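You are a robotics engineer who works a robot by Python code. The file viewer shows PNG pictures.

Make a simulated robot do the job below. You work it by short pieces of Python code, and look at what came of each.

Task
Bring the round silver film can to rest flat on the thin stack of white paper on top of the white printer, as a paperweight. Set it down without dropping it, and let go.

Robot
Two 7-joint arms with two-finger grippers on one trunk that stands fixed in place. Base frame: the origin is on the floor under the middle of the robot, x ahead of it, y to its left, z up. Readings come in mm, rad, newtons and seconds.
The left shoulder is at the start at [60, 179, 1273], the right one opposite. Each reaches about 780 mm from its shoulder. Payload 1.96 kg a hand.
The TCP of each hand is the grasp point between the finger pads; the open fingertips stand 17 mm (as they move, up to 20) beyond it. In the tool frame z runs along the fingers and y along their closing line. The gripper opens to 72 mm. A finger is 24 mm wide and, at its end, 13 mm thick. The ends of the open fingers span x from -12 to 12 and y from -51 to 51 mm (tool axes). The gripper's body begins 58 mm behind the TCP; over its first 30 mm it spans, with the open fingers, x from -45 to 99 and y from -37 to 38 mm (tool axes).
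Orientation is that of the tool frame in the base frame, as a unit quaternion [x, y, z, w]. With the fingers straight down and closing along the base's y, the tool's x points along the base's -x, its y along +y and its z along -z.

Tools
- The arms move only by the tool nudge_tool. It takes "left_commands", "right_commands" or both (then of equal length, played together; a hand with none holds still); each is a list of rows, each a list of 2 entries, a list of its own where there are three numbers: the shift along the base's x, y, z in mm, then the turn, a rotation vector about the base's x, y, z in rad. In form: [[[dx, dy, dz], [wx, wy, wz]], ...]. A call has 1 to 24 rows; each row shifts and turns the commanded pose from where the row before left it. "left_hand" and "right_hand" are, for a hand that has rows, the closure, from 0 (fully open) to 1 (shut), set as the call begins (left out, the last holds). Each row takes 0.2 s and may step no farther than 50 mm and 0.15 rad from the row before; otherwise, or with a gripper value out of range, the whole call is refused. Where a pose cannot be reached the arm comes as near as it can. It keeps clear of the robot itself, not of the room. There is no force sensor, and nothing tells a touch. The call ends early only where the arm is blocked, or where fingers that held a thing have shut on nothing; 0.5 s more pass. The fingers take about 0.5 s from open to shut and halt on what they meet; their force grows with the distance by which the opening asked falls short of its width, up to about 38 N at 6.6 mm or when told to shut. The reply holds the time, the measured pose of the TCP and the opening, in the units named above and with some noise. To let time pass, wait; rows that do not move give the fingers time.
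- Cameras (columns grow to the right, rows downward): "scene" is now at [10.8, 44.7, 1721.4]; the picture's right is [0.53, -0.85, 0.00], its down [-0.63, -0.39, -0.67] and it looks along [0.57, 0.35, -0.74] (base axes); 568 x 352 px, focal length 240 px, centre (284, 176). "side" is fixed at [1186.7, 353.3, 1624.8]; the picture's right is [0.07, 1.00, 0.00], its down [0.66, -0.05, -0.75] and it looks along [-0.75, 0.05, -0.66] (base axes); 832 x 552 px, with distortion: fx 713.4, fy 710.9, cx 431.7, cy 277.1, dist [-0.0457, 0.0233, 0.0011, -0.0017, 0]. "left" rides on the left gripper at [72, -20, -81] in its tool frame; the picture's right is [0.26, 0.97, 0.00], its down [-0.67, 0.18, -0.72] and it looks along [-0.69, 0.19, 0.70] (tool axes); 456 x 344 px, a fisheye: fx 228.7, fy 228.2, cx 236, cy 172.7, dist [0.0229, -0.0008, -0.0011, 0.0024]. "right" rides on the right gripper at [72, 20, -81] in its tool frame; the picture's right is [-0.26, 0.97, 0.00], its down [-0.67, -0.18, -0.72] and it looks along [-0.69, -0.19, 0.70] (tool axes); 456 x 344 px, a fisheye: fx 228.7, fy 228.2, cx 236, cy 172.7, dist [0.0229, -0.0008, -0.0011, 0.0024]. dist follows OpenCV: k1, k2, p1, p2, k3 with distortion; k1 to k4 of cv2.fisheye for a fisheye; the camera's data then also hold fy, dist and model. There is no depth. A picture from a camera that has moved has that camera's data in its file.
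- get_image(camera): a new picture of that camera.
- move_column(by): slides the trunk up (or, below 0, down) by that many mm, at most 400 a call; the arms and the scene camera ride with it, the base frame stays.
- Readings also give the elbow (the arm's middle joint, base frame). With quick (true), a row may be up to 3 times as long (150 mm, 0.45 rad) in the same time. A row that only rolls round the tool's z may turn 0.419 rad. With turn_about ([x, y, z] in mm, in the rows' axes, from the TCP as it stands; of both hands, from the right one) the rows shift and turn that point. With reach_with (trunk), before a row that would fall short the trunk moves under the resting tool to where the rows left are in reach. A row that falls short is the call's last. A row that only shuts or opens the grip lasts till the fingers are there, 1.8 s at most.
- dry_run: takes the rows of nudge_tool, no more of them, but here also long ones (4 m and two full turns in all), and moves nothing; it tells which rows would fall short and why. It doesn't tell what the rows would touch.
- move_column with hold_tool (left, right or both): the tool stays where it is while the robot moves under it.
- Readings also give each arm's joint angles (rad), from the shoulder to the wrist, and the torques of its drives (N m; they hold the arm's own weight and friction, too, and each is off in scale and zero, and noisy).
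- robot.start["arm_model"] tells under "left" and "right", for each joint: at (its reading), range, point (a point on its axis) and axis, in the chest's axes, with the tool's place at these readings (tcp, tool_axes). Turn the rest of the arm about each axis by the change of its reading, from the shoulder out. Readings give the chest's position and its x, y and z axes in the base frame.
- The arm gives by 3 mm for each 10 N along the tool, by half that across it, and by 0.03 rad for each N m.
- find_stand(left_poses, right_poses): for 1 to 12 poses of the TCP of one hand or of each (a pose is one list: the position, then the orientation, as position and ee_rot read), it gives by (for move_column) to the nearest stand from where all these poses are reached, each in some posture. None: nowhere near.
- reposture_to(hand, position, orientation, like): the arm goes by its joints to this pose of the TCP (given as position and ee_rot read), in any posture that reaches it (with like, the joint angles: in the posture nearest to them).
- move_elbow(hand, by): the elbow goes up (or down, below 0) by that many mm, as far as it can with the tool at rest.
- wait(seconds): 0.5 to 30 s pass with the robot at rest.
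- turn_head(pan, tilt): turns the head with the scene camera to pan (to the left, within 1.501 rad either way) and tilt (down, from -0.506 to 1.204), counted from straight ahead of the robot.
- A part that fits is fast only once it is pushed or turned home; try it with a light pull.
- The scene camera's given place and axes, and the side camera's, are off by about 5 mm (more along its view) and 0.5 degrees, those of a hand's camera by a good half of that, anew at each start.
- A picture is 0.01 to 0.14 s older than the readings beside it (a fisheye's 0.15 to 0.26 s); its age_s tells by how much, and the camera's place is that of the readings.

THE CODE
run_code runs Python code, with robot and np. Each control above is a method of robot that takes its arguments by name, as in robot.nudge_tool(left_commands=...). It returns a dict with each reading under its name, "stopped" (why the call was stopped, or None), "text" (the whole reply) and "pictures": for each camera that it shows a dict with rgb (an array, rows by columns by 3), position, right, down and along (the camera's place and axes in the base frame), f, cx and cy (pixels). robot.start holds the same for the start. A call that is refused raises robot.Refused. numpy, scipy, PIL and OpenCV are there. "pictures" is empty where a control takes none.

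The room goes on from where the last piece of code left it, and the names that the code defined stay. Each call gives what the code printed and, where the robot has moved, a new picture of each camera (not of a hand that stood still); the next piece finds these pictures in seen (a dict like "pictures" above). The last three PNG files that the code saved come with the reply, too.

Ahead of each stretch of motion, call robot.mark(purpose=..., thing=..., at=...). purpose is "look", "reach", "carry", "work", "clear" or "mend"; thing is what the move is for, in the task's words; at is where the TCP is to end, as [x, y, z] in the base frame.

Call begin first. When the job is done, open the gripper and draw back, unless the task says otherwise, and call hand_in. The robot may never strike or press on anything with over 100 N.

Request:
begin()

```text
The code runs in /workdir/runs/start0.
time: 0.0
left_position: [271.1, 378.1, 1202.0]
left_ee_rot: [0.0, 1.0, -0.001, -0.001]
left_grip_width: 72.0
left_joint angles: [0.675, -0.077, -0.082, 2.271, -0.007, 0.948, -0.752]
left_joint torques: [0.0, -5.96, 0.09, -5.63, 0.0, 0.0, 0.05]
left_elbow: [69.0, 185.4, 1544.8]
right_position: [397.2, 60.7, 1162.3]
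right_ee_rot: [0.001, 1.0, 0.0, -0.001]
right_grip_width: 71.9
right_joint angles: [-0.674, 0.408, -0.072, 1.794, 0.037, 0.941, 0.585]
right_joint torques: [0.39, -13.06, -0.33, -5.74, -0.04, 0.03, 0.03]
right_elbow: [170.1, -93.9, 1509.5]
trunk travel left (down, up): [-818.0, 172.0]
chest position: [2.9, 1.0, 1272.6]
chest axes: [[1.0, 0.0, -0.0011], [0.0, 1.0, -0.0011], [0.0011, 0.0011, 1.0]]
head pan, tilt: [0.555, 0.838]
at 0 s; pictures: scene, right, left, side
```

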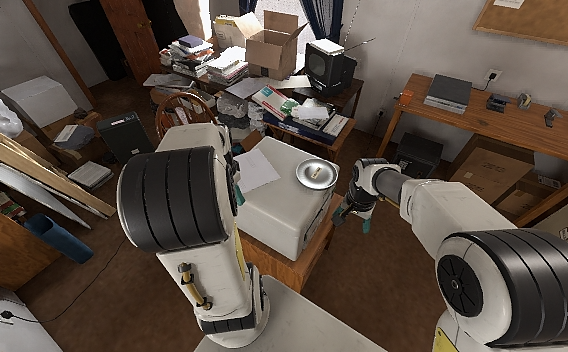

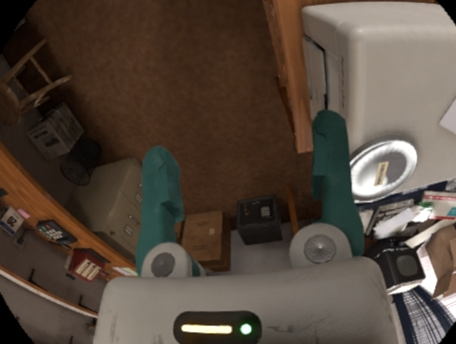

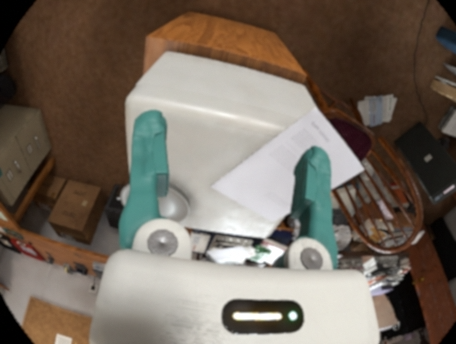

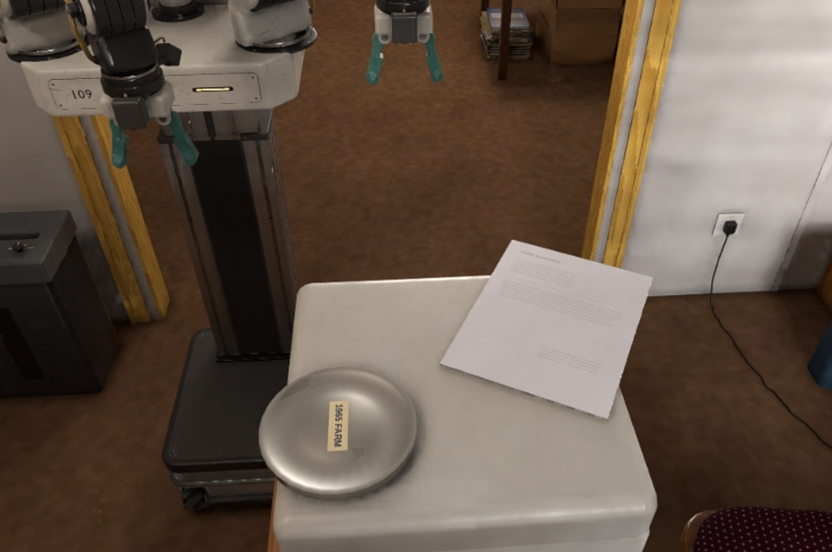

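```python
import cv2
from PIL import Image
S=robot.start
print(S.keys())
for k,v in S['pictures'].items():
    print(k,{a:b for a,b in v.items() if a!='rgb'})
print(S['arm_model'])
P0=S['pictures']
def crop(p,box,sc,name):
    im=Image.fromarray(p['rgb']).crop(box)
    im=im.resize((im.width*sc,im.height*sc),Image.BICUBIC); im.save(name)
crop(P0['side'],(230,330,450,552),5,'a.png')
crop(P0['scene'],(220,120,380,290),6,'b.png')
crop(P0['right'],(280,0,456,230),5,'c.png')
```

```text
dict_keys(['stopped', 'text', 'time', 'left_position', 'left_ee_rot', 'left_grip_width', 'left_joint angles', 'left_joint torques', 'left_elbow', 'right_position', 'right_ee_rot', 'right_grip_width', 'right_joint angles', 'right_joint torques', 'right_elbow', 'trunk travel left (down, up)', 'chest position', 'chest axes', 'head pan, tilt', 'pictures', 'arm_model'])
scene {'position': array([  10.8,   44.7, 1721.4]), 'right': array([ 5.276e-01, -8.495e-01,  4.000e-04]), 'down': array([-0.6317, -0.3926, -0.6684]), 'along': array([ 0.5679,  0.3524, -0.7438]), 'f': 239.7, 'cx': 284.0, 'cy': 176.0, 'age_s': 0.094}
right {'position': array([ 327.7,   79.1, 1242. ]), 'right': array([ 2.618e-01,  9.651e-01, -3.000e-04]), 'down': array([ 0.6746, -0.1827,  0.7152]), 'along': array([ 0.6902, -0.1875, -0.6988]), 'f': 228.7, 'cx': 236.0, 'cy': 172.7, 'fy': 228.2, 'dist': array([ 0.0229, -0.0008, -0.0011,  0.0024]), 'model': 'fisheye', 'age_s': 0.226}
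left {'position': array([ 198.5,  358.2, 1281.7]), 'right': array([-2.612e-01,  9.652e-01, -7.000e-04]), 'down': array([0.6752, 0.1832, 0.7146]), 'along': array([ 0.6898,  0.1862, -0.6996]), 'f': 228.7, 'cx': 236.0, 'cy': 172.7, 'fy': 228.2, 'dist': array([ 0.0229, -0.0008, -0.0011,  0.0024]), 'model': 'fisheye', 'age_s': 0.18}
side {'position': array([1186.7,  353.3, 1624.8]), 'right': array([0.0725, 0.9974, 0.    ]), 'down': array([ 0.6587, -0.0479, -0.7508]), 'along': array([-0.7489,  0.0545, -0.6605]), 'f': 713.4, 'cx': 431.7, 'cy': 277.1, 'fy': 710.9, 'dist': array([-0.0457,  0.0233,  0.0011, -0.0017,  0.    ]), 'model': 'radial', 'age_s': 0.103}
{'left': {'at': [0.67509, -0.07627, -0.08151, 2.27015, -0.00768, 0.94736, -0.75189], 'range': [[-2.25147, 2.25147], [-0.31416, 2.70526], [-2.56563, 2.56563], [0.03491, 2.56563], [-2.86234, 2.86234], [-2.00713, 0.95993], [-3.00197, 3.00197]], 'point': [[58.8, 177.3, -99.4], [58.7, 177.2, 0.6], [53.8, 173.2, 81.4], [67.4, 187.7, 272.4], [141.4, 257.2, 242.2], [267.7, 375.4, 118.2], [267.8, 375.5, 48.2]], 'axis': [[-0.0011, -0.0011, 1.0], [-0.625, 0.7806, 0.0002], [0.0606, 0.0487, -0.997], [-0.6863, 0.7273, -0.0061], [-0.5937, -0.5552, 0.5825], [-0.683, 0.7304, 0.0], [-0.0012, -0.0012, 1.0]], 'slides': [False, False, False, False, False, False, False], 'tcp': [268.0, 375.7, -69.8], 'tool_axes': [[-1.0, -0.0001, -0.0012], [-0.0001, 1.0, 0.0012], [0.0012, 0.0012, -1.0]]}, 'right': {'at': [-0.6737, 0.40753, -0.07243, 1.79437, 0.037, 0.94073, 0.58521], 'range': [[-2.25147, 2.25147], [-0.31416, 2.70526], [-2.56563, 2.56563], [0.03491, 2.56563], [-2.86234, 2.86234], [-2.00713, 0.95993], [-3.00197, 3.00197]], 'point': [[58.8, -179.8, -99.7], [58.7, -179.9, 0.3], [83.7, -160.0, 74.7], [168.3, -95.7, 234.6], [252.1, -38.6, 203.7], [395.5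, 56.8, 78.5], [395.5, 56.9, 8.5]], 'axis': [[0.0011, 0.0011, -1.0], [-0.6238, 0.7815, 0.0002], [0.3088, 0.2463, 0.9187], [-0.5703, 0.821, -0.0284], [0.6738, 0.4477, -0.5879], [-0.5525, 0.8335, 0.0015], [0.0005, 0.0022, -1.0]], 'slides': [False, False, False, False, False, False, False], 'tcp': [395.6, 57.2, -109.5], 'tool_axes': [[-1.0, -0.0001, -0.0005], [-0.0001, 1.0, 0.0022], [0.0005, 0.0022, -1.0]]}}
at 0 s; pictures: a.png, b.png, c.png
```

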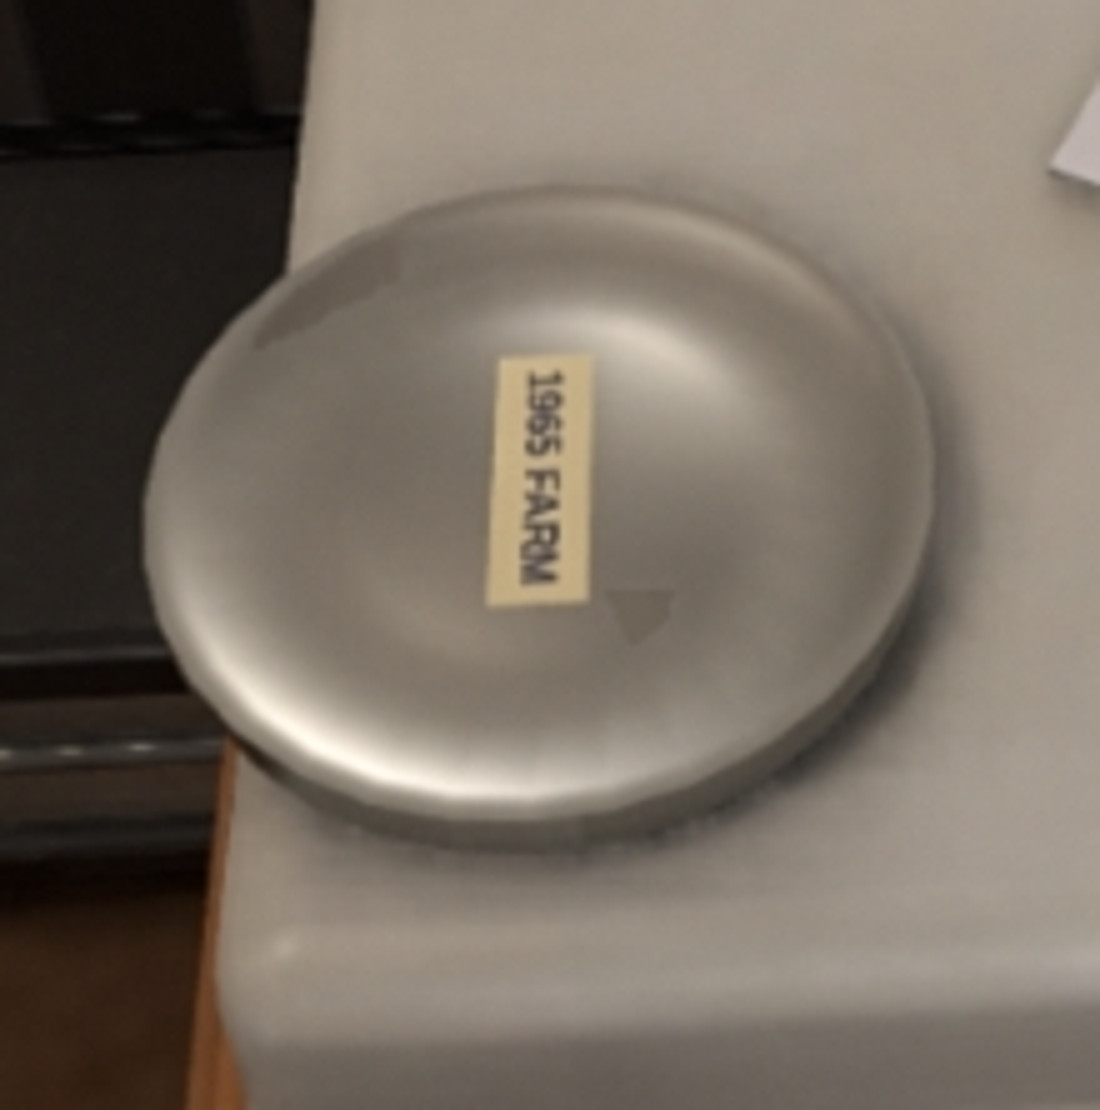

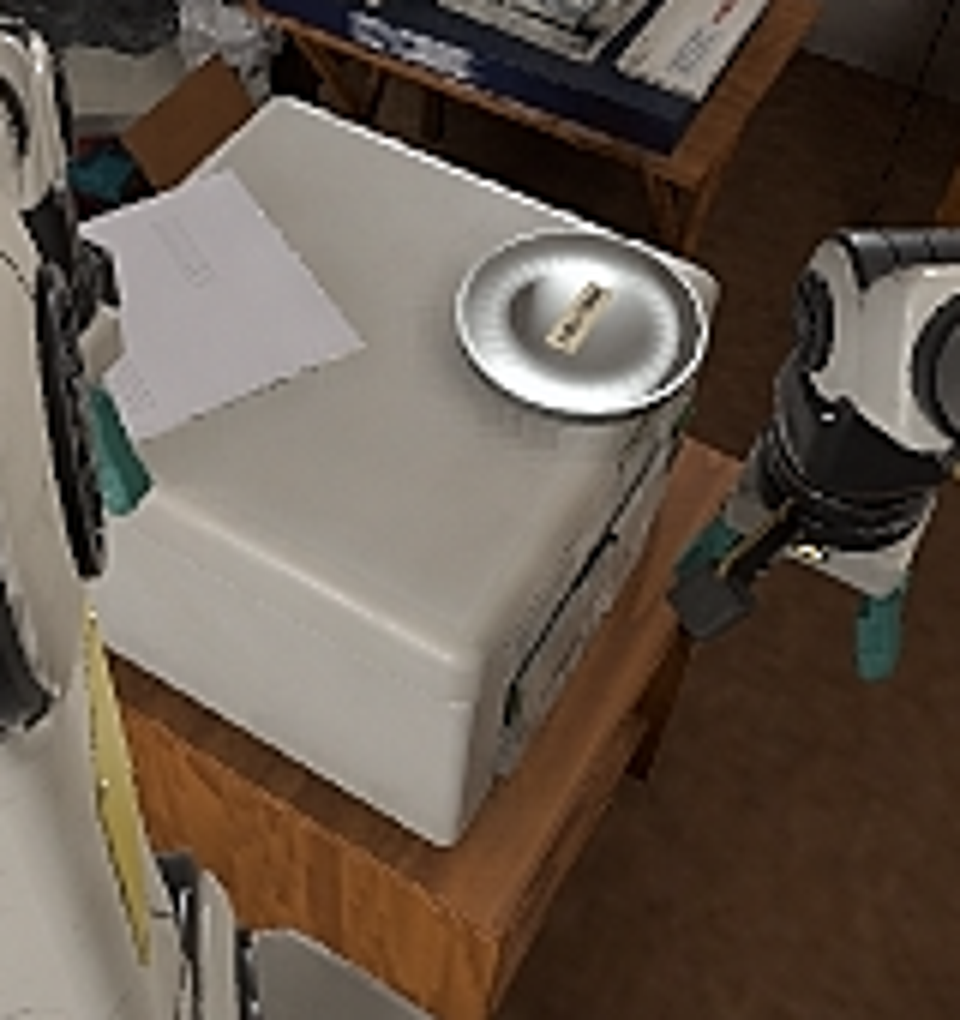

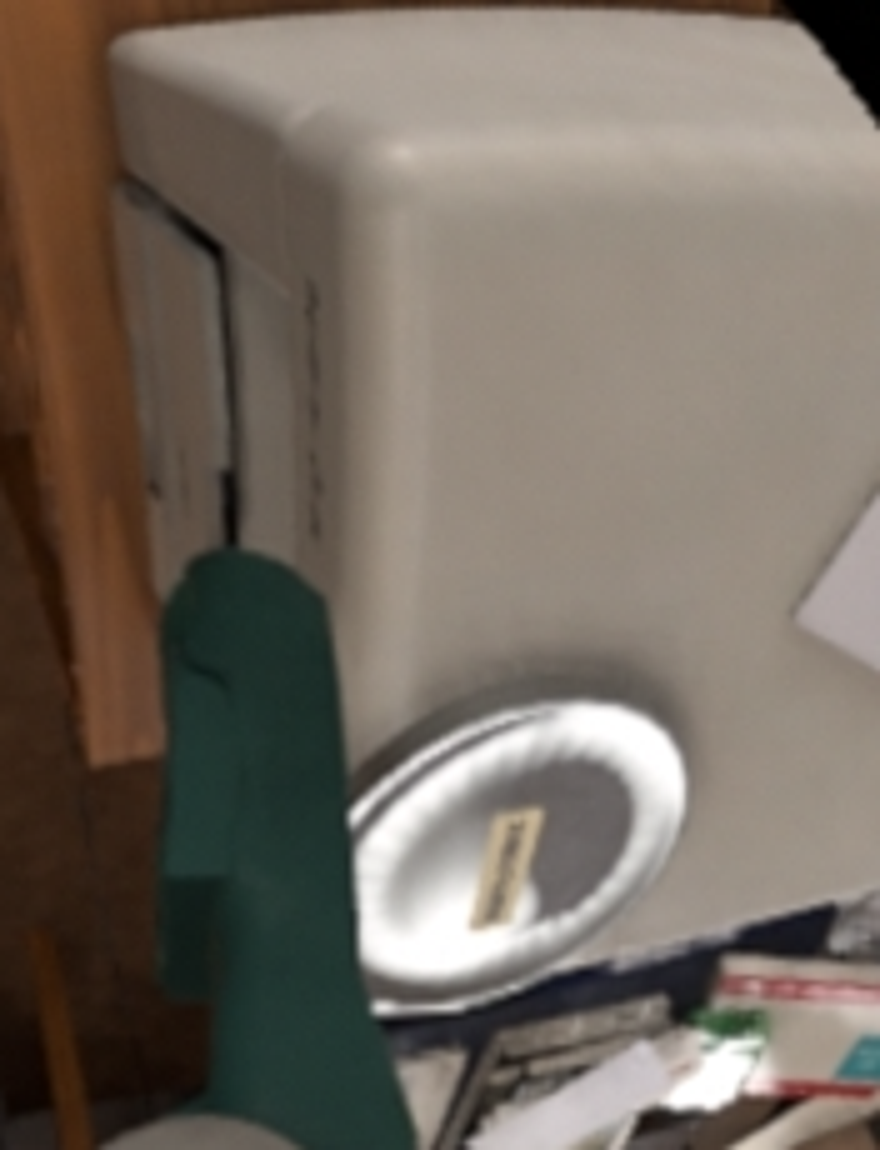

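```python
from scipy.spatial.transform import Rotation as Rot
from scipy.optimize import least_squares
def K(p): return np.array([[p['f'],0,p['cx']],[0,p.get('fy',p['f']),p['cy']],[0,0,1.]])
def RR(p):
    M=np.array([p['right'],p['down'],p['along']]); u,s,vt=np.linalg.svd(M); return u@vt
def ray(p,uv):
    uv=np.array(uv,float).reshape(-1,1,2)
    m=p.get('model')
    if m=='fisheye': n=cv2.fisheye.undistortPoints(uv,K(p),np.array(p['dist'],float))
    elif m=='radial': n=cv2.undistortPoints(uv,K(p),np.array(p['dist'],float))
    else: n=cv2.undistortPoints(uv,K(p),None)
    n=n.reshape(-1,2); d=np.c_[n,np.ones(len(n))]@RR(p)
    d/=np.linalg.norm(d,axis=1)[:,None]
    return d
def proj(p,X):
    X=np.array(X,float).reshape(-1,3); c=(X-p['position'])@RR(p).T
    m=p.get('model'); z=np.zeros(3)
    if m=='fisheye':
        r=np.hypot(c[:,0],c[:,1])+1e-9; th=np.arctan2(r,c[:,2]); k=p['dist']
        td=th*(1+k[0]*th**2+k[1]*th**4+k[2]*th**6+k[3]*th**8)
        return np.c_[p['f']*td*c[:,0]/r+p['cx'],p['fy']*td*c[:,1]/r+p['cy']]
    uv,_=cv2.projectPoints(c.reshape(-1,1,3),z,z,K(p),np.array(p['dist'],float) if m else None)
    return uv.reshape(-1,2)
def tri(obs):
    A=np.zeros((3,3));b=np.zeros(3)
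    for p,uv in obs:
        d=ray(p,uv)[0]; M=np.eye(3)-np.outer(d,d); A+=M; b+=M@p['position']
    X=np.linalg.solve(A,b)
    return X.round(1),[ (proj(p,X)[0]-uv).round(1) for p,uv in obs]
def onz(p,uv,z):
    d=ray(p,uv); t=(z-p['position'][2])/d[:,2]; return p['position']+d*t[:,None]
def c2(u,v,x0,y0,sc): return ((u+.5)/sc-.5+x0,(v+.5)/sc-.5+y0)
sd=lambda u,v:c2(u,v,230,330,5); sn=lambda u,v:c2(u,v,220,120,6); rt=lambda u,v:c2(u,v,280,0,5)
print('paper corner',tri([(P0['side'],sd(1050,168)),(P0['scene'],sn(365,346)),(P0['right'],rt(796,618)),(P0['left'],(211,187))]))
print('label',tri([(P0['side'],sd(541,480)),(P0['scene'],sn(580,317)),(P0['right'],rt(506,868))]))
print('label c1',tri([(P0['side'],sd(499,358)),(P0['scene'],sn(571,355)),(P0['right'],rt(496,813))]))
print('label c2',tri([(P0['side'],sd(593,353)),(P0['scene'],sn(545,341)),(P0['right'],rt(543,806))]))
print('label c3',tri([(P0['side'],sd(587,600)),(P0['scene'],sn(591,280)),(P0['right'],rt(511,924))]))
print('label c4',tri([(P0['side'],sd(486,606)),(P0['scene'],sn(614,292)),(P0['right'],rt(470,930))]))
crop(P0['side'],(420,220,680,440),4,'a.png')
crop(P0['left'],(100,0,400,270),4,'b.png')
crop(P0['side'],(80,0,480,200),3,'c.png')
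```

```text
paper corner (array([584.4, 409.8, 951.3]), [array([ 2.1, -2.1]), array([1.8, 0.8]), array([-0.1, -0.3]), array([2.2, 0.9])])
label (array([682.5, 288.4, 962. ]), [array([ 4.9, -1.1]), array([1.9, 0.7]), array([ 1.5, -0.1])])
label c1 (array([646.9, 277.1, 962.3]), [array([ 4.3, -0.8]), array([2. , 0.6]), array([ 1.9, -0.5])])
label c2 (array([647.9, 298.7, 963.1]), [array([ 3.9, -0.5]), array([1.9, 0.7]), array([ 2. , -0.4])])
label c3 (array([718. , 298.3, 964.2]), [array([ 4. , -0.7]), array([1.7, 0.6]), array([ 1.6, -0.2])])
label c4 (array([716.9, 277.7, 963.4]), [array([ 5.5, -1.2]), array([2. , 0.7]), array([ 1.4, -0.1])])
at 0 s; pictures: a.png, b.png, c.png
```

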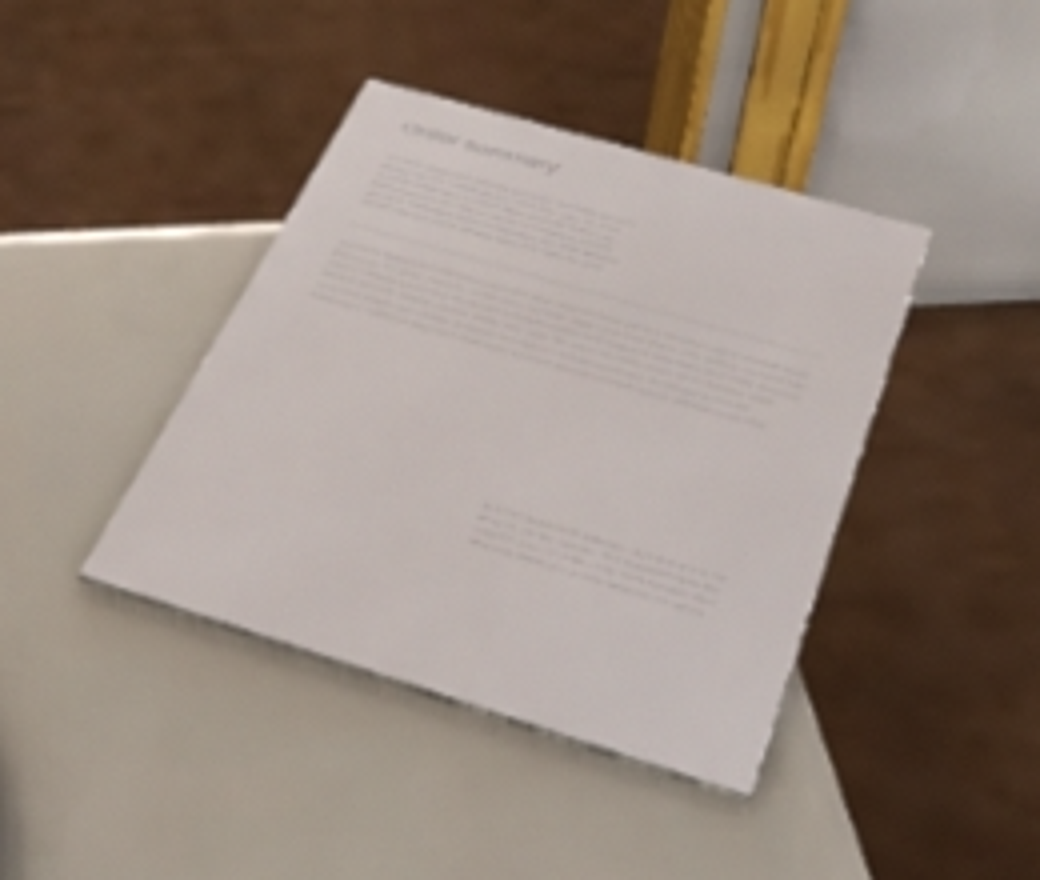

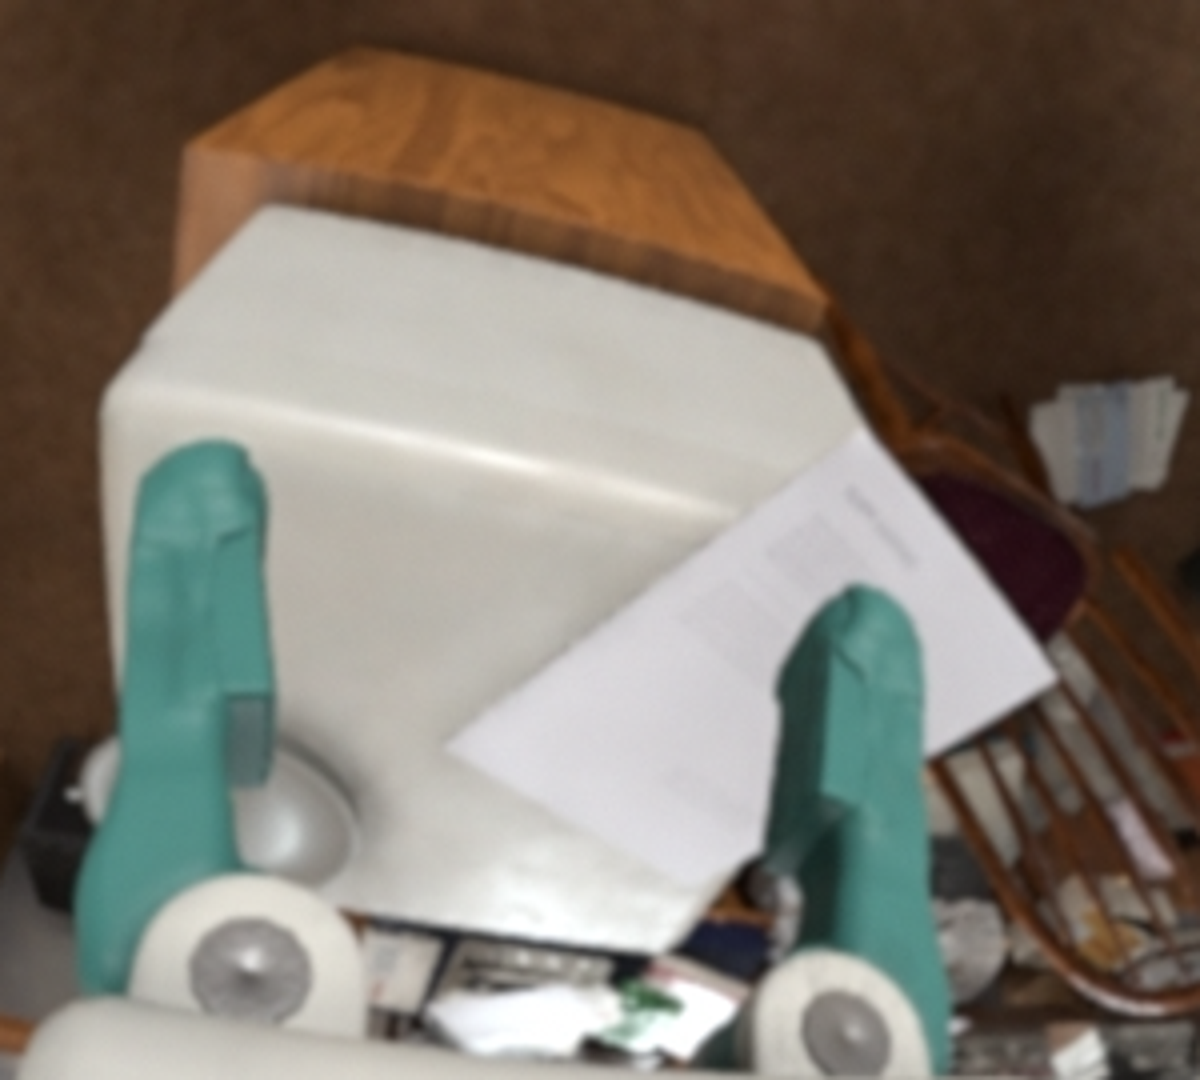

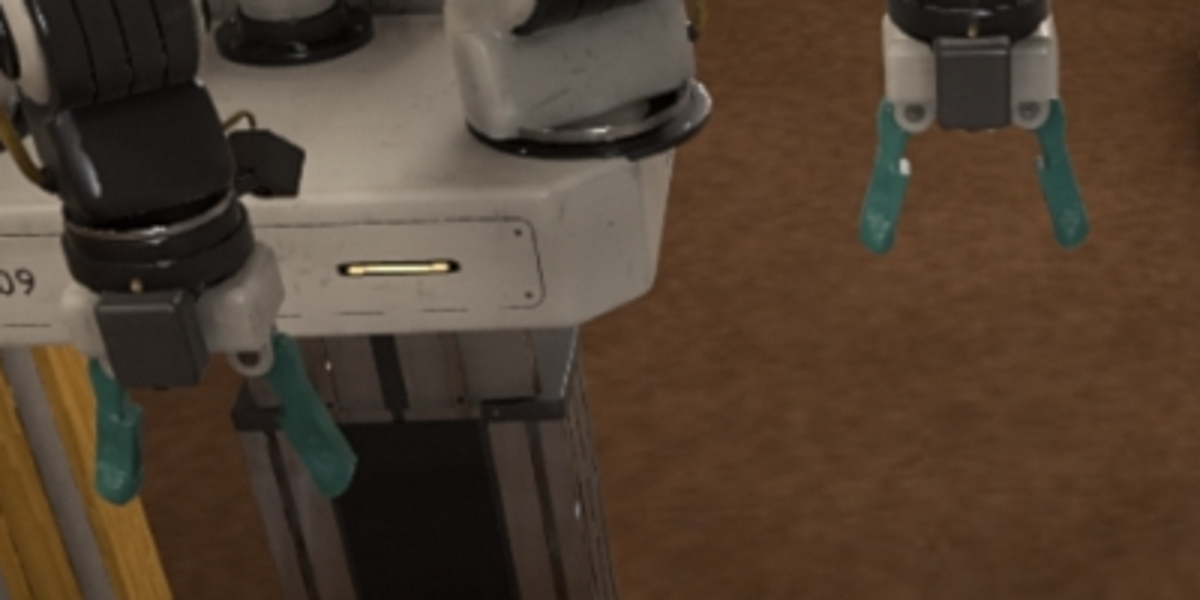

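```python
sd2=lambda u,v:c2(u,v,420,220,4); lf=lambda u,v:c2(u,v,100,0,4); sd3=lambda u,v:c2(u,v,80,0,3)
OBS={
'pA':[('side',sd2(79,574)),('scene',sn(365,346)),('right',rt(796,618)),('left',lf(443,748))],
'pB':[('side',sd2(370,79)),('left',lf(863,425))],
'pC':[('side',sd2(932,231)),('left',lf(1058,680))],
'pD':[('side',sd2(753,795)),('scene',sn(229,168)),('left',lf(690,888))],
'l1':[('side',sd(499,358)),('scene',sn(571,355)),('right',rt(496,813))],
'l2':[('side',sd(593,353)),('scene',sn(545,341)),('right',rt(543,806))],
'l3':[('side',sd(587,600)),('scene',sn(591,280)),('right',rt(511,924))],
'l4':[('side',sd(486,606)),('scene',sn(614,292)),('right',rt(470,930))],
'cab':[('scene',sn(495,930)),('left',lf(187,148))],
'cab2':[('scene',sn(742,461)),('right',rt(90,767))],
}
for k,o in OBS.items(): print(k,tri([(P0[c],uv) for c,uv in o]))
# fingertips
for h,pts in (('left',[(877,250),(1072,246)]),('right',[(117,503),(335,496)])):
    p=np.array(S[h+'_position'])
    print(h,proj(P0['side'],[p+[0,-44,-17],p+[0,44,-17]]),[sd3(*q) for q in pts])
rim=[sd(*q) for q in [(143,530),(160,440),(215,340),(290,268),(400,213),(550,184),(700,207),(820,277),(900,370),(934,480),(915,580),(850,680),(740,770),(600,812),(480,817),(350,790),(240,725),(170,630)]]
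def fitc(X):
    r=least_squares(lambda q:np.hypot(X[:,0]-q[0],X[:,1]-q[1])-q[2],[X[:,0].mean(),X[:,1].mean(),80]); return r.x.round(1),r.fun.round(1)
print(fitc(onz(P0['side'],rim,963)))
print(onz(P0['side'],[sd(313,20),sd(288,260),sd(235,750),sd(218,950),(300,289),(320,283),(400,279),(488,275),(622,390),(655,490),(640,504),(460,511),(290,519)],945).round(0))
```

```text
pA (array([584.1, 409.2, 951.4]), [array([ 1.9, -2.3]), array([1.8, 0.9]), array([-0.3, -0.4]), array([2.6, 1.2])])
pB (array([337.7, 537.6, 944.8]), [array([-0.9,  0.5]), array([0.8, 0.3])])
pC (array([442.1, 727.6, 947.1]), [array([-0.1,  0.1]), array([0.1, 0. ])])
pD (array([686. , 600.2, 951.7]), [array([ 2.6, -2.1]), array([2.1, 1.3]), array([2.7, 1.1])])
l1 (array([646.9, 277.1, 962.3]), [array([ 4.3, -0.8]), array([2. , 0.6]), array([ 1.9, -0.5])])
l2 (array([647.9, 298.7, 963.1]), [array([ 3.9, -0.5]), array([1.9, 0.7]), array([ 2. , -0.4])])
l3 (array([718. , 298.3, 964.2]), [array([ 4. , -0.7]), array([1.7, 0.6]), array([ 1.6, -0.2])])
l4 (array([716.9, 277.7, 963.4]), [array([ 5.5, -1.2]), array([2. , 0.7]), array([ 1.4, -0.1])])
cab (array([355.8, 170.7, 709.9]), [array([-0.1,  0.1]), array([-0.1,  0.2])])
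cab2 (array([799.3, 160.6, 736.1]), [array([3. , 2.1]), array([6. , 0.1])])
left [[369.25125396  79.66899663]
 [433.20340338  77.59695988]] [(372.0, 83.0), (437.0, 81.66666666666667)]
right [[118.75283219 163.16226927]
 [189.36593747 160.09168626]] [(118.66666666666666, 167.33333333333334), (191.33333333333331, 165.0)]
(array([683.7, 282.5,  88.7]), array([ 0.2,  0.3,  1.2,  1.9,  1.2,  0.5, -1.4, -3.3, -1.7,  1. ,  1.6,
        1.5,  2.3,  0.1, -1.1, -1.5, -1.5, -1.4]))
[[516. 217. 945.]
 [599. 217. 945.]
 [739. 216. 945.]
 [787. 217. 945.]
 [428. 221. 945.]
 [417. 249. 945.]
 [417. 364. 945.]
 [417. 491. 945.]
 [643. 627. 945.]
 [783. 625. 945.]
 [798. 604. 945.]
 [791. 412. 945.]
 [788. 234. 945.]]
at 0 s; pictures: none, as the robot has not moved
```

```python
def avg(cam,n=6):
    ps=[robot.get_image(camera=cam)['pictures'][cam] for _ in range(n)]
    p=dict(ps[-1]); p['rgb']=np.mean([q['rgb'].astype(float) for q in ps],0).round().astype(np.uint8)
    for k in ('position','right','down','along'): p[k]=np.mean([q[k] for q in ps],0)
    return p
A0={c:avg(c) for c in ('side','scene','left','right')}
def crop(p,box,sc,name,gam=1.0,pts=None,lines=None):
    a=(255*(p['rgb']/255.)**gam).astype(np.uint8)
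    im=Image.fromarray(a).crop(box)
    im=np.array(im.resize((im.width*sc,im.height*sc),Image.LANCZOS))
    T=lambda X:((proj(p,X)-box[:2]+.5)*sc-.5).round().astype(np.int32)
    if pts is not None:
        for q in T(pts): cv2.circle(im,(int(q[0]),int(q[1])),2,(255,0,0),-1)
    for L in lines or []:
        cv2.polylines(im,[T(L).reshape(-1,1,2)],False,(0,255,255),1,cv2.LINE_AA)
    Image.fromarray(im).save(name)
crop(A0['side'],(355,0,455,95),10,'a.png',.7)
crop(A0['right'],(120,90,440,290),4,'b.png',.6)
crop(A0['side'],(250,420,430,540),7,'c.png',.8)
```

```text
at 0 s; pictures: a.png, b.png, c.png
```

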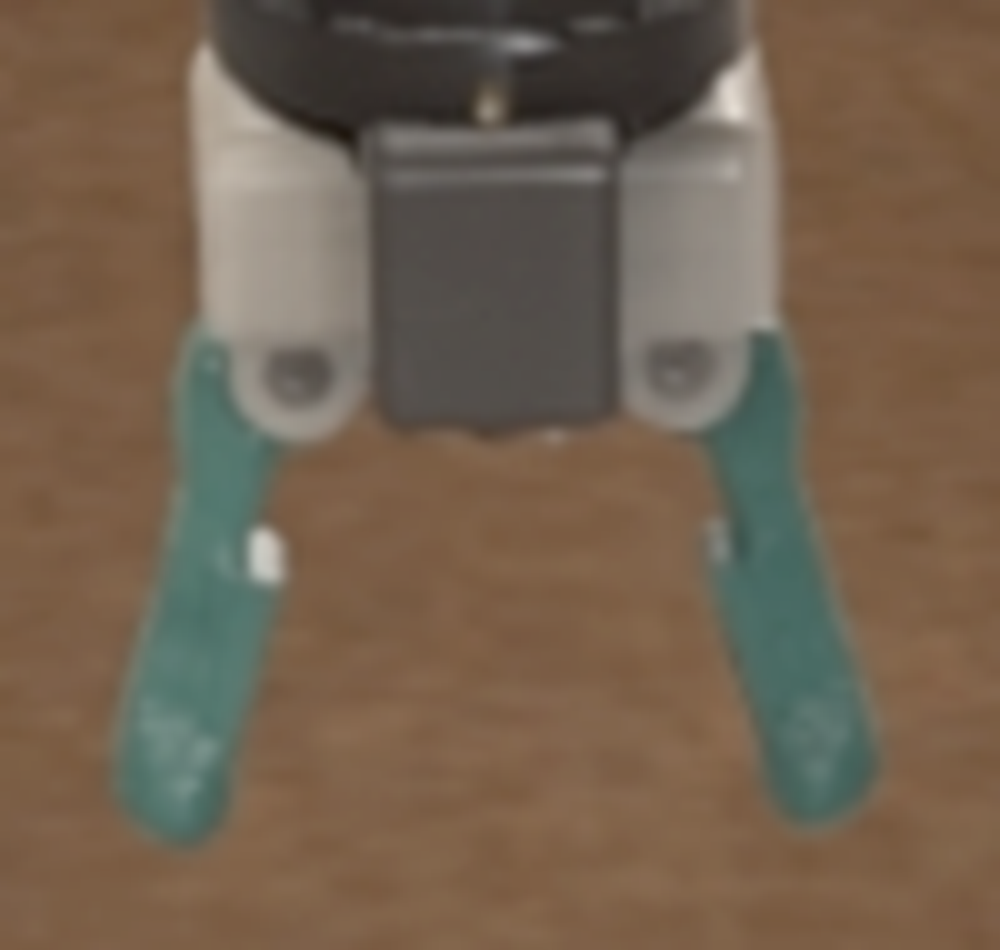

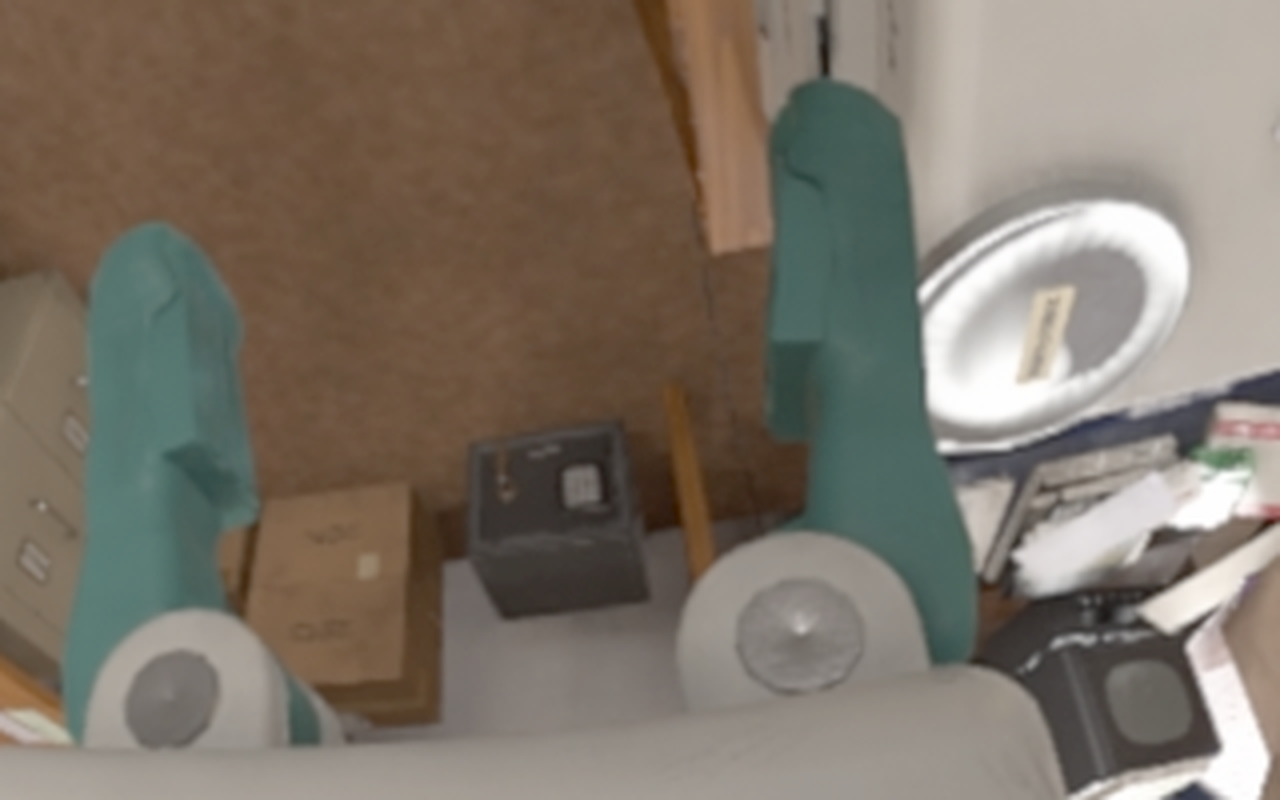

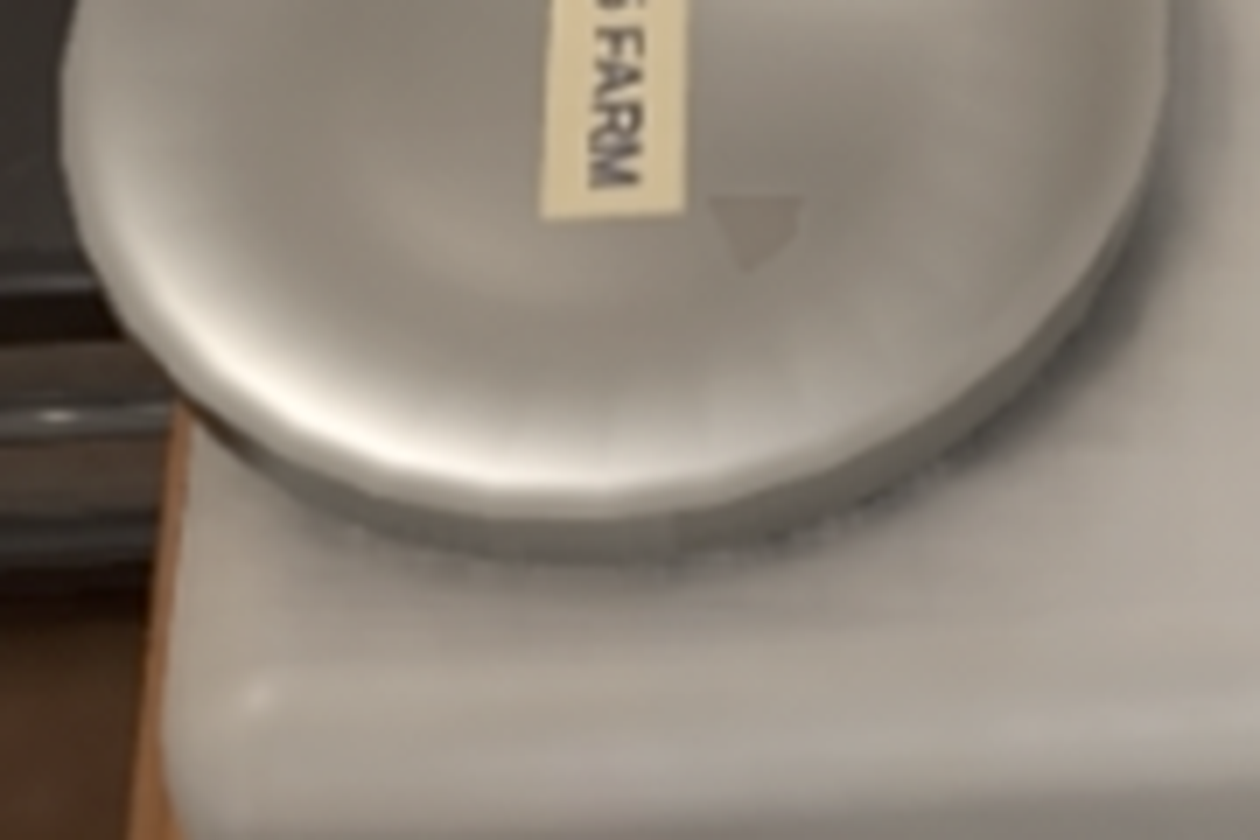

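```python
r2=lambda u,v:c2(u,v,120,90,4)
tc={'right':dict(A0['right']),'left':dict(A0['left'])}
for h in tc:
    R=Rot.from_quat(S[h+'_ee_rot']).as_matrix(); p=np.array(S[h+'_position'])
    for k in ('right','down','along'): tc[h][k]=R.T@P0[h][k]
    tc[h]['position']=R.T@(P0[h]['position']-p); print(h,tc[h]['position'])
def onx(p,uv,x):
    d=ray(p,uv); t=(x-p['position'][0])/d[:,0]; return p['position']+d*t[:,None]
print('L pad',onx(tc['right'],[r2(195,445),r2(187,360),r2(182,280),r2(163,455),r2(160,223)],12).round(1))
print('L pad far',onx(tc['right'],[r2(256,520),r2(241,320)],-12).round(1))
print('R pad',onx(tc['right'],[r2(772,341),r2(778,250),r2(785,165),r2(820,341),r2(825,80)],12).round(1))
print('R pad far',onx(tc['right'],[r2(768,436)],-12).round(1))
print('piv',onx(tc['right'],[r2(172,698),r2(800,634)],18).round(1))
# bundle adjustment
cams=['side','scene','left','right']; keys=['pA','pB','pC','pD','l1','l2','l3','l4','cab']
def adj(p,q):
    o=dict(p); R=Rot.from_rotvec(q[3:6]).as_matrix()
    o['position']=p['position']+q[:3]
    for k in ('right','down','along'): o[k]=R@p[k]
    return o
X0=np.array([tri([(P0[c],uv) for c,uv in OBS[k]])[0] for k in keys])
sa=lambda u,v:c2(u,v,355,0,10)
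def res(v):
    r=[];C={}
    for i,c in enumerate(cams):
        q=v[6*i:6*i+6]; C[c]=adj(A0[c],q); s=1 if i<2 else .55
        r+=list(q[:3]/(4*s))+list(q[3:]/(.006*s))
    X=v[24:].reshape(-1,3)
    for k,x in zip(keys,X):
        for c,uv in OBS[k]: r+=list((proj(C[c],x)[0]-uv)/.5)
    r+=list((X[:4,2]-X[:4,2].mean())/1.)+list((X[4:8,2]-X[4:8,2].mean())/.3)
    pl=np.array(S['left_position']);pr=np.array(S['right_position'])
    r+=list((proj(C['side'],pl+[4,0,-16])[0]-sa(500,838))/1.0)
    r+=list((proj(C['side'],pr+[4,0,-16])[0]-sd3(226,499.5))/1.0)
    return np.array(r)
sol=least_squares(res,np.r_[np.zeros(24),X0.ravel()],x_scale='jac')
Q={c:sol.x[6*i:6*i+6] for i,c in enumerate(cams)}
C={c:adj(A0[c],Q[c]) for c in cams}
XB=dict(zip(keys,sol.x[24:].reshape(-1,3)))
np.set_printoptions(suppress=True,precision=3,linewidth=150)
print(sol.cost,Q);print(XB)
print([np.linalg.norm(XB[a]-XB[b]) for a,b in(('pA','pB'),('pB','pC'),('pC','pD'),('pD','pA'))])
zt=XB['l1'][2]
print(fitc(onz(C['side'],rim,zt-2)))
```

```text
right [ 69.69592161  18.26080408 -79.56080408]
left [ 72.75921468 -20.05921468 -79.51468157]
L pad [[ 12.  -23.4 -29.5]
 [ 12.  -26.9 -17.9]
 [ 12.  -30.8  -4.5]
 [ 12.  -26.8 -30.1]
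 [ 12.  -37.4   8.1]]
L pad far [[-12.  -29.5 -21.9]
 [-12.  -38.   14. ]]
R pad [[ 12.   29.  -29.1]
 [ 12.   32.2 -18.4]
 [ 12.   36.1  -6.3]
 [ 12.   32.9 -30.1]
 [ 12.   44.8   7.8]]
R pad far [[-12.   30.1 -21.4]]
piv [[ 18.  -16.6 -57.4]
 [ 18.   24.8 -57.6]]
8.44855210987588 {'side': array([-2.478, -0.573, -1.015,  0.001,  0.005,  0.003]), 'scene': array([ 0.201, -3.828, -0.433, -0.008,  0.001, -0.006]), 'left': array([ 0.497,  1.48 ,  0.982,  0.001, -0.001,  0.001]), 'right': array([-0.173,  0.022, -1.027, -0.001,  0.001, -0.   ])}
{'pA': array([581.393, 404.61 , 953.669]), 'pB': array([335.701, 534.622, 953.093]), 'pC': array([438.524, 723.261, 953.784]), 'pD': array([682.437, 594.102, 953.87 ]), 'l1': array([642.529, 270.14 , 964.981]), 'l2': array([643.066, 291.907, 965.076]), 'l3': array([712.742, 291.999, 965.116]), 'l4': array([712.296, 270.344, 965.014]), 'cab': array([367.034, 161.107, 673.942])}
[np.float64(277.9718787110741), np.float64(214.84423787949873), np.float64(275.99921773476626), np.float64(214.74918715499186)]
(array([676.7, 280.5,  89.1]), array([ 0. ,  0.1,  1.1,  2. ,  1.3,  0.7, -1.3, -3.3, -1.8,  0.9,  1.5,  1.5,  2.4,  0.3, -1. , -1.4, -1.5, -1.5]))
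at 0 s; pictures: none, as the robot has not moved
```

```python
from scipy.spatial.transform import Slerp
def ori(head,pitch,roll=0):
    h,p=np.radians([head,pitch]); z=np.array([np.cos(h)*np.cos(p),np.sin(h)*np.cos(p),np.sin(p)])
    x=np.array([np.sin(h),-np.cos(h),0]); y=np.cross(z,x)
    return Rot.from_matrix(np.c_[x,y,z])*Rot.from_rotvec([0,0,np.radians(roll)])
AM=S['arm_model']
def fk(h,q,chest):
    m=AM[h]; R=np.eye(3); t=np.zeros(3); pts=[]
    for i in range(7):
        a=np.array(m['axis'][i]);a/=np.linalg.norm(a); p=np.array(m['point'][i]); pts.append(R@p+t+chest)
        Ri=Rot.from_rotvec(a*(q[i]-m['at'][i])).as_matrix()
        t=t+R@(p-Ri@p); R=R@Ri
    return R@np.array(m['tcp'])+t+chest, Rot.from_matrix(R@np.array(m['tool_axes']).T), np.array(pts)
def ik(h,p,R,q0,chest,w=3):
    rg=np.array(AM[h]['range'])
    def f(q):
        a,b,_=fk(h,q,chest); return np.r_[a-p,300*(b*R.inv()).as_rotvec(),w*(q-q0)]
    r=least_squares(f,np.clip(q0,rg[:,0]+1e-3,rg[:,1]-1e-3),bounds=(rg[:,0],rg[:,1])); return r.x,np.linalg.norm(r.fun[:6])
def rows_from(ps,Rs):
    return [[[float(v) for v in ps[i+1]-ps[i]],[float(v) for v in (Rs[i+1]*Rs[i].inv()).as_rotvec()]] for i in range(len(ps)-1)]
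def chk(rows): return max(np.linalg.norm(r[0]) for r in rows),max(np.linalg.norm(r[1]) for r in rows)
ch=np.array(S['chest position'])
pL=np.array(S['left_position']);RL=Rot.from_quat(S['left_ee_rot'])
pR=np.array(S['right_position']);RRt=Rot.from_quat(S['right_ee_rot'])
Rg=ori(73,8); pg=np.array([660,197,955.])
ppre=pg-70*np.array([np.cos(np.radians(73)),np.sin(np.radians(73)),0])*0+np.array([-45,-65,0])
print(np.linalg.norm((Rg*RL.inv()).as_rotvec()),(Rg*RL.inv()).as_rotvec())
DZ=245
N=24; s=np.linspace(0,1,N+1)
def ease(s,a=.15):
    v=1/(1-a); return np.where(s<a,v*s*s/(2*a),np.where(s>1-a,1-v*(1-s)**2/(2*a),v*(s-a/2)))
e=ease(s,.12)
ps=pL+e[:,None]*(ppre+[0,0,DZ]-pL); Rs=Slerp([0,1],Rot.concatenate([RL,Rg]))(e)
er=ease(np.clip(s*1.6,0,1),.2); pRend=np.array([300,-330,1200.])
prs=pR+er[:,None]*(pRend-pR)
q=np.array(S['left_joint angles']); qr=np.array(S['right_joint angles'])
for i in range(N+1):
    q,err=ik('left',ps[i],Rs[i],q,ch); pts=fk('left',q,ch)[2]
    qr,e2=ik('right',prs[i],RRt,qr,ch)
    print(i,q.round(2),round(err,1),pts[3].round(0),pts[5].round(0),ps[i].round(0),prs[i].round(0),round(e2,1))
lr=rows_from(ps,Rs); rr=rows_from(prs,[RRt]*(N+1)); print(chk(lr),chk(rr))
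print(robot.dry_run(left_commands=lr,right_commands=rr)['text'])
print(ik('left',pg,Rg,q,ch-[0,0,DZ]))
```

```text
2.948619904081597 [-0.328 -2.21   1.925]
0 [ 0.68 -0.07 -0.08  2.26 -0.01  0.95 -0.76] 0.0 [  72.  190. 1545.] [ 271.  378. 1390.] [ 271.  378. 1202.] [ 397.   61. 1162.] 0.0
1 [ 0.67 -0.07 -0.08  2.27  0.01  0.94 -0.75] 0.0 [  71.  189. 1545.] [ 271.  377. 1390.] [ 274.  376. 1202.] [ 396.   55. 1163.] 0.0
2 [ 0.67 -0.09 -0.08  2.29  0.06  0.9  -0.72] 0.0 [  68.  186. 1545.] [ 269.  372. 1389.] [ 282.  370. 1202.] [ 392.   39. 1164.] 0.0
3 [ 0.66 -0.12 -0.07  2.32  0.15  0.83 -0.68] 0.0 [  62.  182. 1545.] [ 266.  363. 1387.] [ 297.  360. 1202.] [ 385.   12. 1167.] 0.0
4 [ 0.64 -0.14 -0.07  2.37  0.26  0.74 -0.64] 0.0 [  56.  177. 1545.] [ 263.  350. 1383.] [ 313.  348. 1202.] [ 377.  -21. 1170.] 0.0
5 [ 0.61 -0.17 -0.06  2.42  0.37  0.63 -0.61] 0.0 [  50.  173. 1545.] [ 260.  336. 1377.] [ 329.  337. 1202.] [ 369.  -53. 1173.] 0.0
6 [ 0.57 -0.19 -0.05  2.47  0.5   0.51 -0.6 ] 0.0 [  46.  170. 1545.] [ 259.  320. 1369.] [ 345.  325. 1202.] [ 361.  -86. 1176.] 0.0
7 [ 0.5  -0.2  -0.05  2.52  0.68  0.37 -0.62] 0.0 [  42.  170. 1545.] [ 259.  302. 1359.] [ 362.  313. 1201.] [ 353. -118. 1180.] 0.0
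8 [ 0.37 -0.2  -0.11  2.56  0.95  0.22 -0.74] 0.1 [  41.  174. 1545.] [ 261.  283. 1347.] [ 378.  302. 1201.] [ 345. -151. 1183.] 0.0
9 [ 0.41 -0.17  0.01  2.57  1.72  0.13 -1.34] 6.4 [  52.  173. 1545.] [ 271.  265. 1338.] [ 394.  290. 1201.] [ 336. -183. 1186.] 0.0
10 [ 0.93 -0.14  0.62  2.57  2.68  0.2  -2.09] 11.0 [  72.  158. 1544.] [ 282.  244. 1326.] [ 410.  278. 1201.] [ 328. -216. 1189.] 0.0
11 [ 1.62 -0.31  1.4   2.57  2.86  0.34 -1.95] 11.0 [  99.  103. 1532.] [ 291.  219. 1311.] [ 427.  267. 1201.] [ 320. -249. 1192.] 0.0
12 [ 1.67 -0.31  1.43  2.57  2.86  0.42 -1.86] 31.5 [ 103.  103. 1531.] [ 290.  222. 1308.] [ 443.  255. 1201.] [ 312. -281. 1195.] 0.0
13 [ 1.73 -0.31  1.48  2.54  2.86  0.46 -1.78] 62.4 [ 108.  104. 1531.] [ 297.  226. 1310.] [ 459.  243. 1201.] [ 305. -308. 1198.] 0.0
14 [ 1.79 -0.31  1.53  2.5   2.86  0.47 -1.69] 94.4 [ 113.  105. 1530.] [ 306.  228. 1315.] [ 476.  232. 1201.] [ 301. -325. 1199.] 0.0
15 [ 1.83 -0.31  1.57  2.45  2.86  0.46 -1.61] 127.1 [ 116.  106. 1530.] [ 317.  230. 1321.] [ 492.  220. 1201.] [ 300. -330. 1200.] 0.0
16 [ 1.86 -0.31  1.6   2.41  2.86  0.44 -1.52] 160.4 [ 119.  107. 1530.] [ 328.  231. 1329.] [ 508.  208. 1201.] [ 300. -330. 1200.] 0.0
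17 [ 1.89 -0.31  1.63  2.35  2.86  0.39 -1.42] 193.9 [ 121.  108. 1529.] [ 340.  229. 1339.] [ 524.  197. 1201.] [ 300. -330. 1200.] 0.0
18 [ 1.9  -0.31  1.65  2.29  2.86  0.32 -1.31] 227.4 [ 122.  108. 1529.] [ 354.  226. 1352.] [ 541.  185. 1200.] [ 300. -330. 1200.] 0.0
19 [ 1.92 -0.31  1.68  2.22  2.86  0.22 -1.19] 260.6 [ 123.  108. 1529.] [ 369.  219. 1368.] [ 557.  173. 1200.] [ 300. -330. 1200.] 0.0
20 [ 1.93 -0.31  1.71  2.13  2.86  0.08 -1.05] 292.9 [ 124.  107. 1528.] [ 386.  209. 1386.] [ 573.  162. 1200.] [ 300. -330. 1200.] 0.0
21 [ 2.21 -0.31  2.57  2.14  1.52 -1.18  0.69] 168.8 [ 143.  100. 1521.] [ 374.   46. 1315.] [ 590.  150. 1200.] [ 300. -330. 1200.] 0.0
22 [ 2.2  -0.31  2.57  2.11  1.58 -1.22  0.73] 192.6 [ 142.   99. 1521.] [ 379.   39. 1323.] [ 604.  140. 1200.] [ 300. -330. 1200.] 0.0
23 [ 2.19 -0.31  2.57  2.09  1.61 -1.24  0.76] 207.0 [ 141.   99. 1521.] [ 382.   35. 1328.] [ 612.  134. 1200.] [ 300. -330. 1200.] 0.0
24 [ 2.19 -0.31  2.57  2.08  1.62 -1.25  0.77] 211.7 [ 141.   99. 1521.] [ 383.   34. 1330.] [ 615.  132. 1200.] [ 300. -330. 1200.] 0.0
(np.float64(20.02322695155247), np.float64(0.13961268485234912)) (np.float64(33.69755390067495), np.float64(0.0))
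left hand would fall short: row 9, 10, 11, 12, 13, 14, 15, 16, 18, 19, 20, 21, 22, 23 (row 9: joint 4 at its end (1 is at the shoulder); short by 19.0 mm and 0.14 rad; another posture of the arm reaches the last pose; with reach_with the robot looks for a place from which the rows are in reach)
(array([ 2.251, -0.314,  2.517,  2.07 ,  1.553, -1.159,  0.767]), np.float64(228.42499015467945))
at 0 s; pictures: scene, side
```

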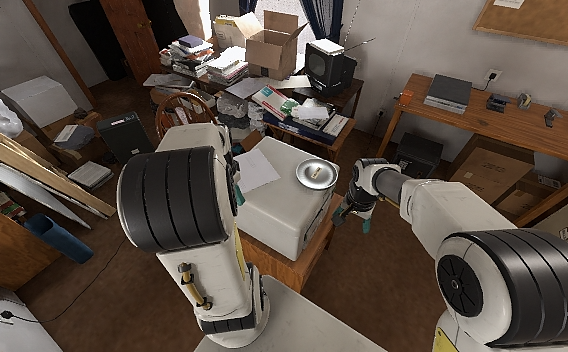

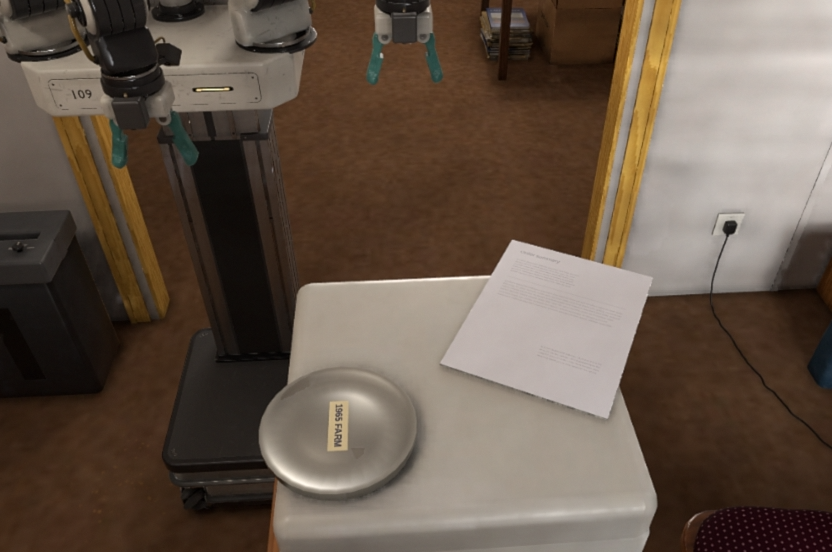

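```python
for roll in (180,0):
    Rg=ori(73,8,roll)
    for q5 in (1.5,-1.5):
        q0=np.array([-0.3,1.1,0,0.9,q5,-1.5,0.]); best=None
        for q7 in (-2.5,0,2.5):
            q=q0.copy(); q[6]=q7
            for _ in range(3): q,err=ik('left',ppre+[0,0,DZ],Rg,q,ch)
            if best is None or err<best[1]-.01: best=(q,err)
        print(roll,best,fk('left',best[0],ch)[2][3])
```

```text
180 (array([-0.426,  1.272, -0.009,  0.892,  1.533, -1.748, -2.562]), np.float64(8.012292439477659e-08)) [ 305.798   67.501 1319.882]
180 (array([-0.116,  1.381,  0.699,  0.892,  0.849, -2.007, -2.67 ]), np.float64(6.837562080652536e-07)) [ 327.282  124.844 1298.371]
0 (array([-0.407,  1.272,  0.032,  0.891,  1.496, -1.764,  0.578]), np.float64(6.953455668648286e-07)) [ 307.334   70.901 1319.761]
0 (array([-0.001,  2.016,  2.081,  0.892, -0.848, -2.007, -0.147]), np.float64(5.633357874774314e-06)) [ 312.548  147.786 1172.357]
at 0 s; pictures: none, as the robot has not moved
```

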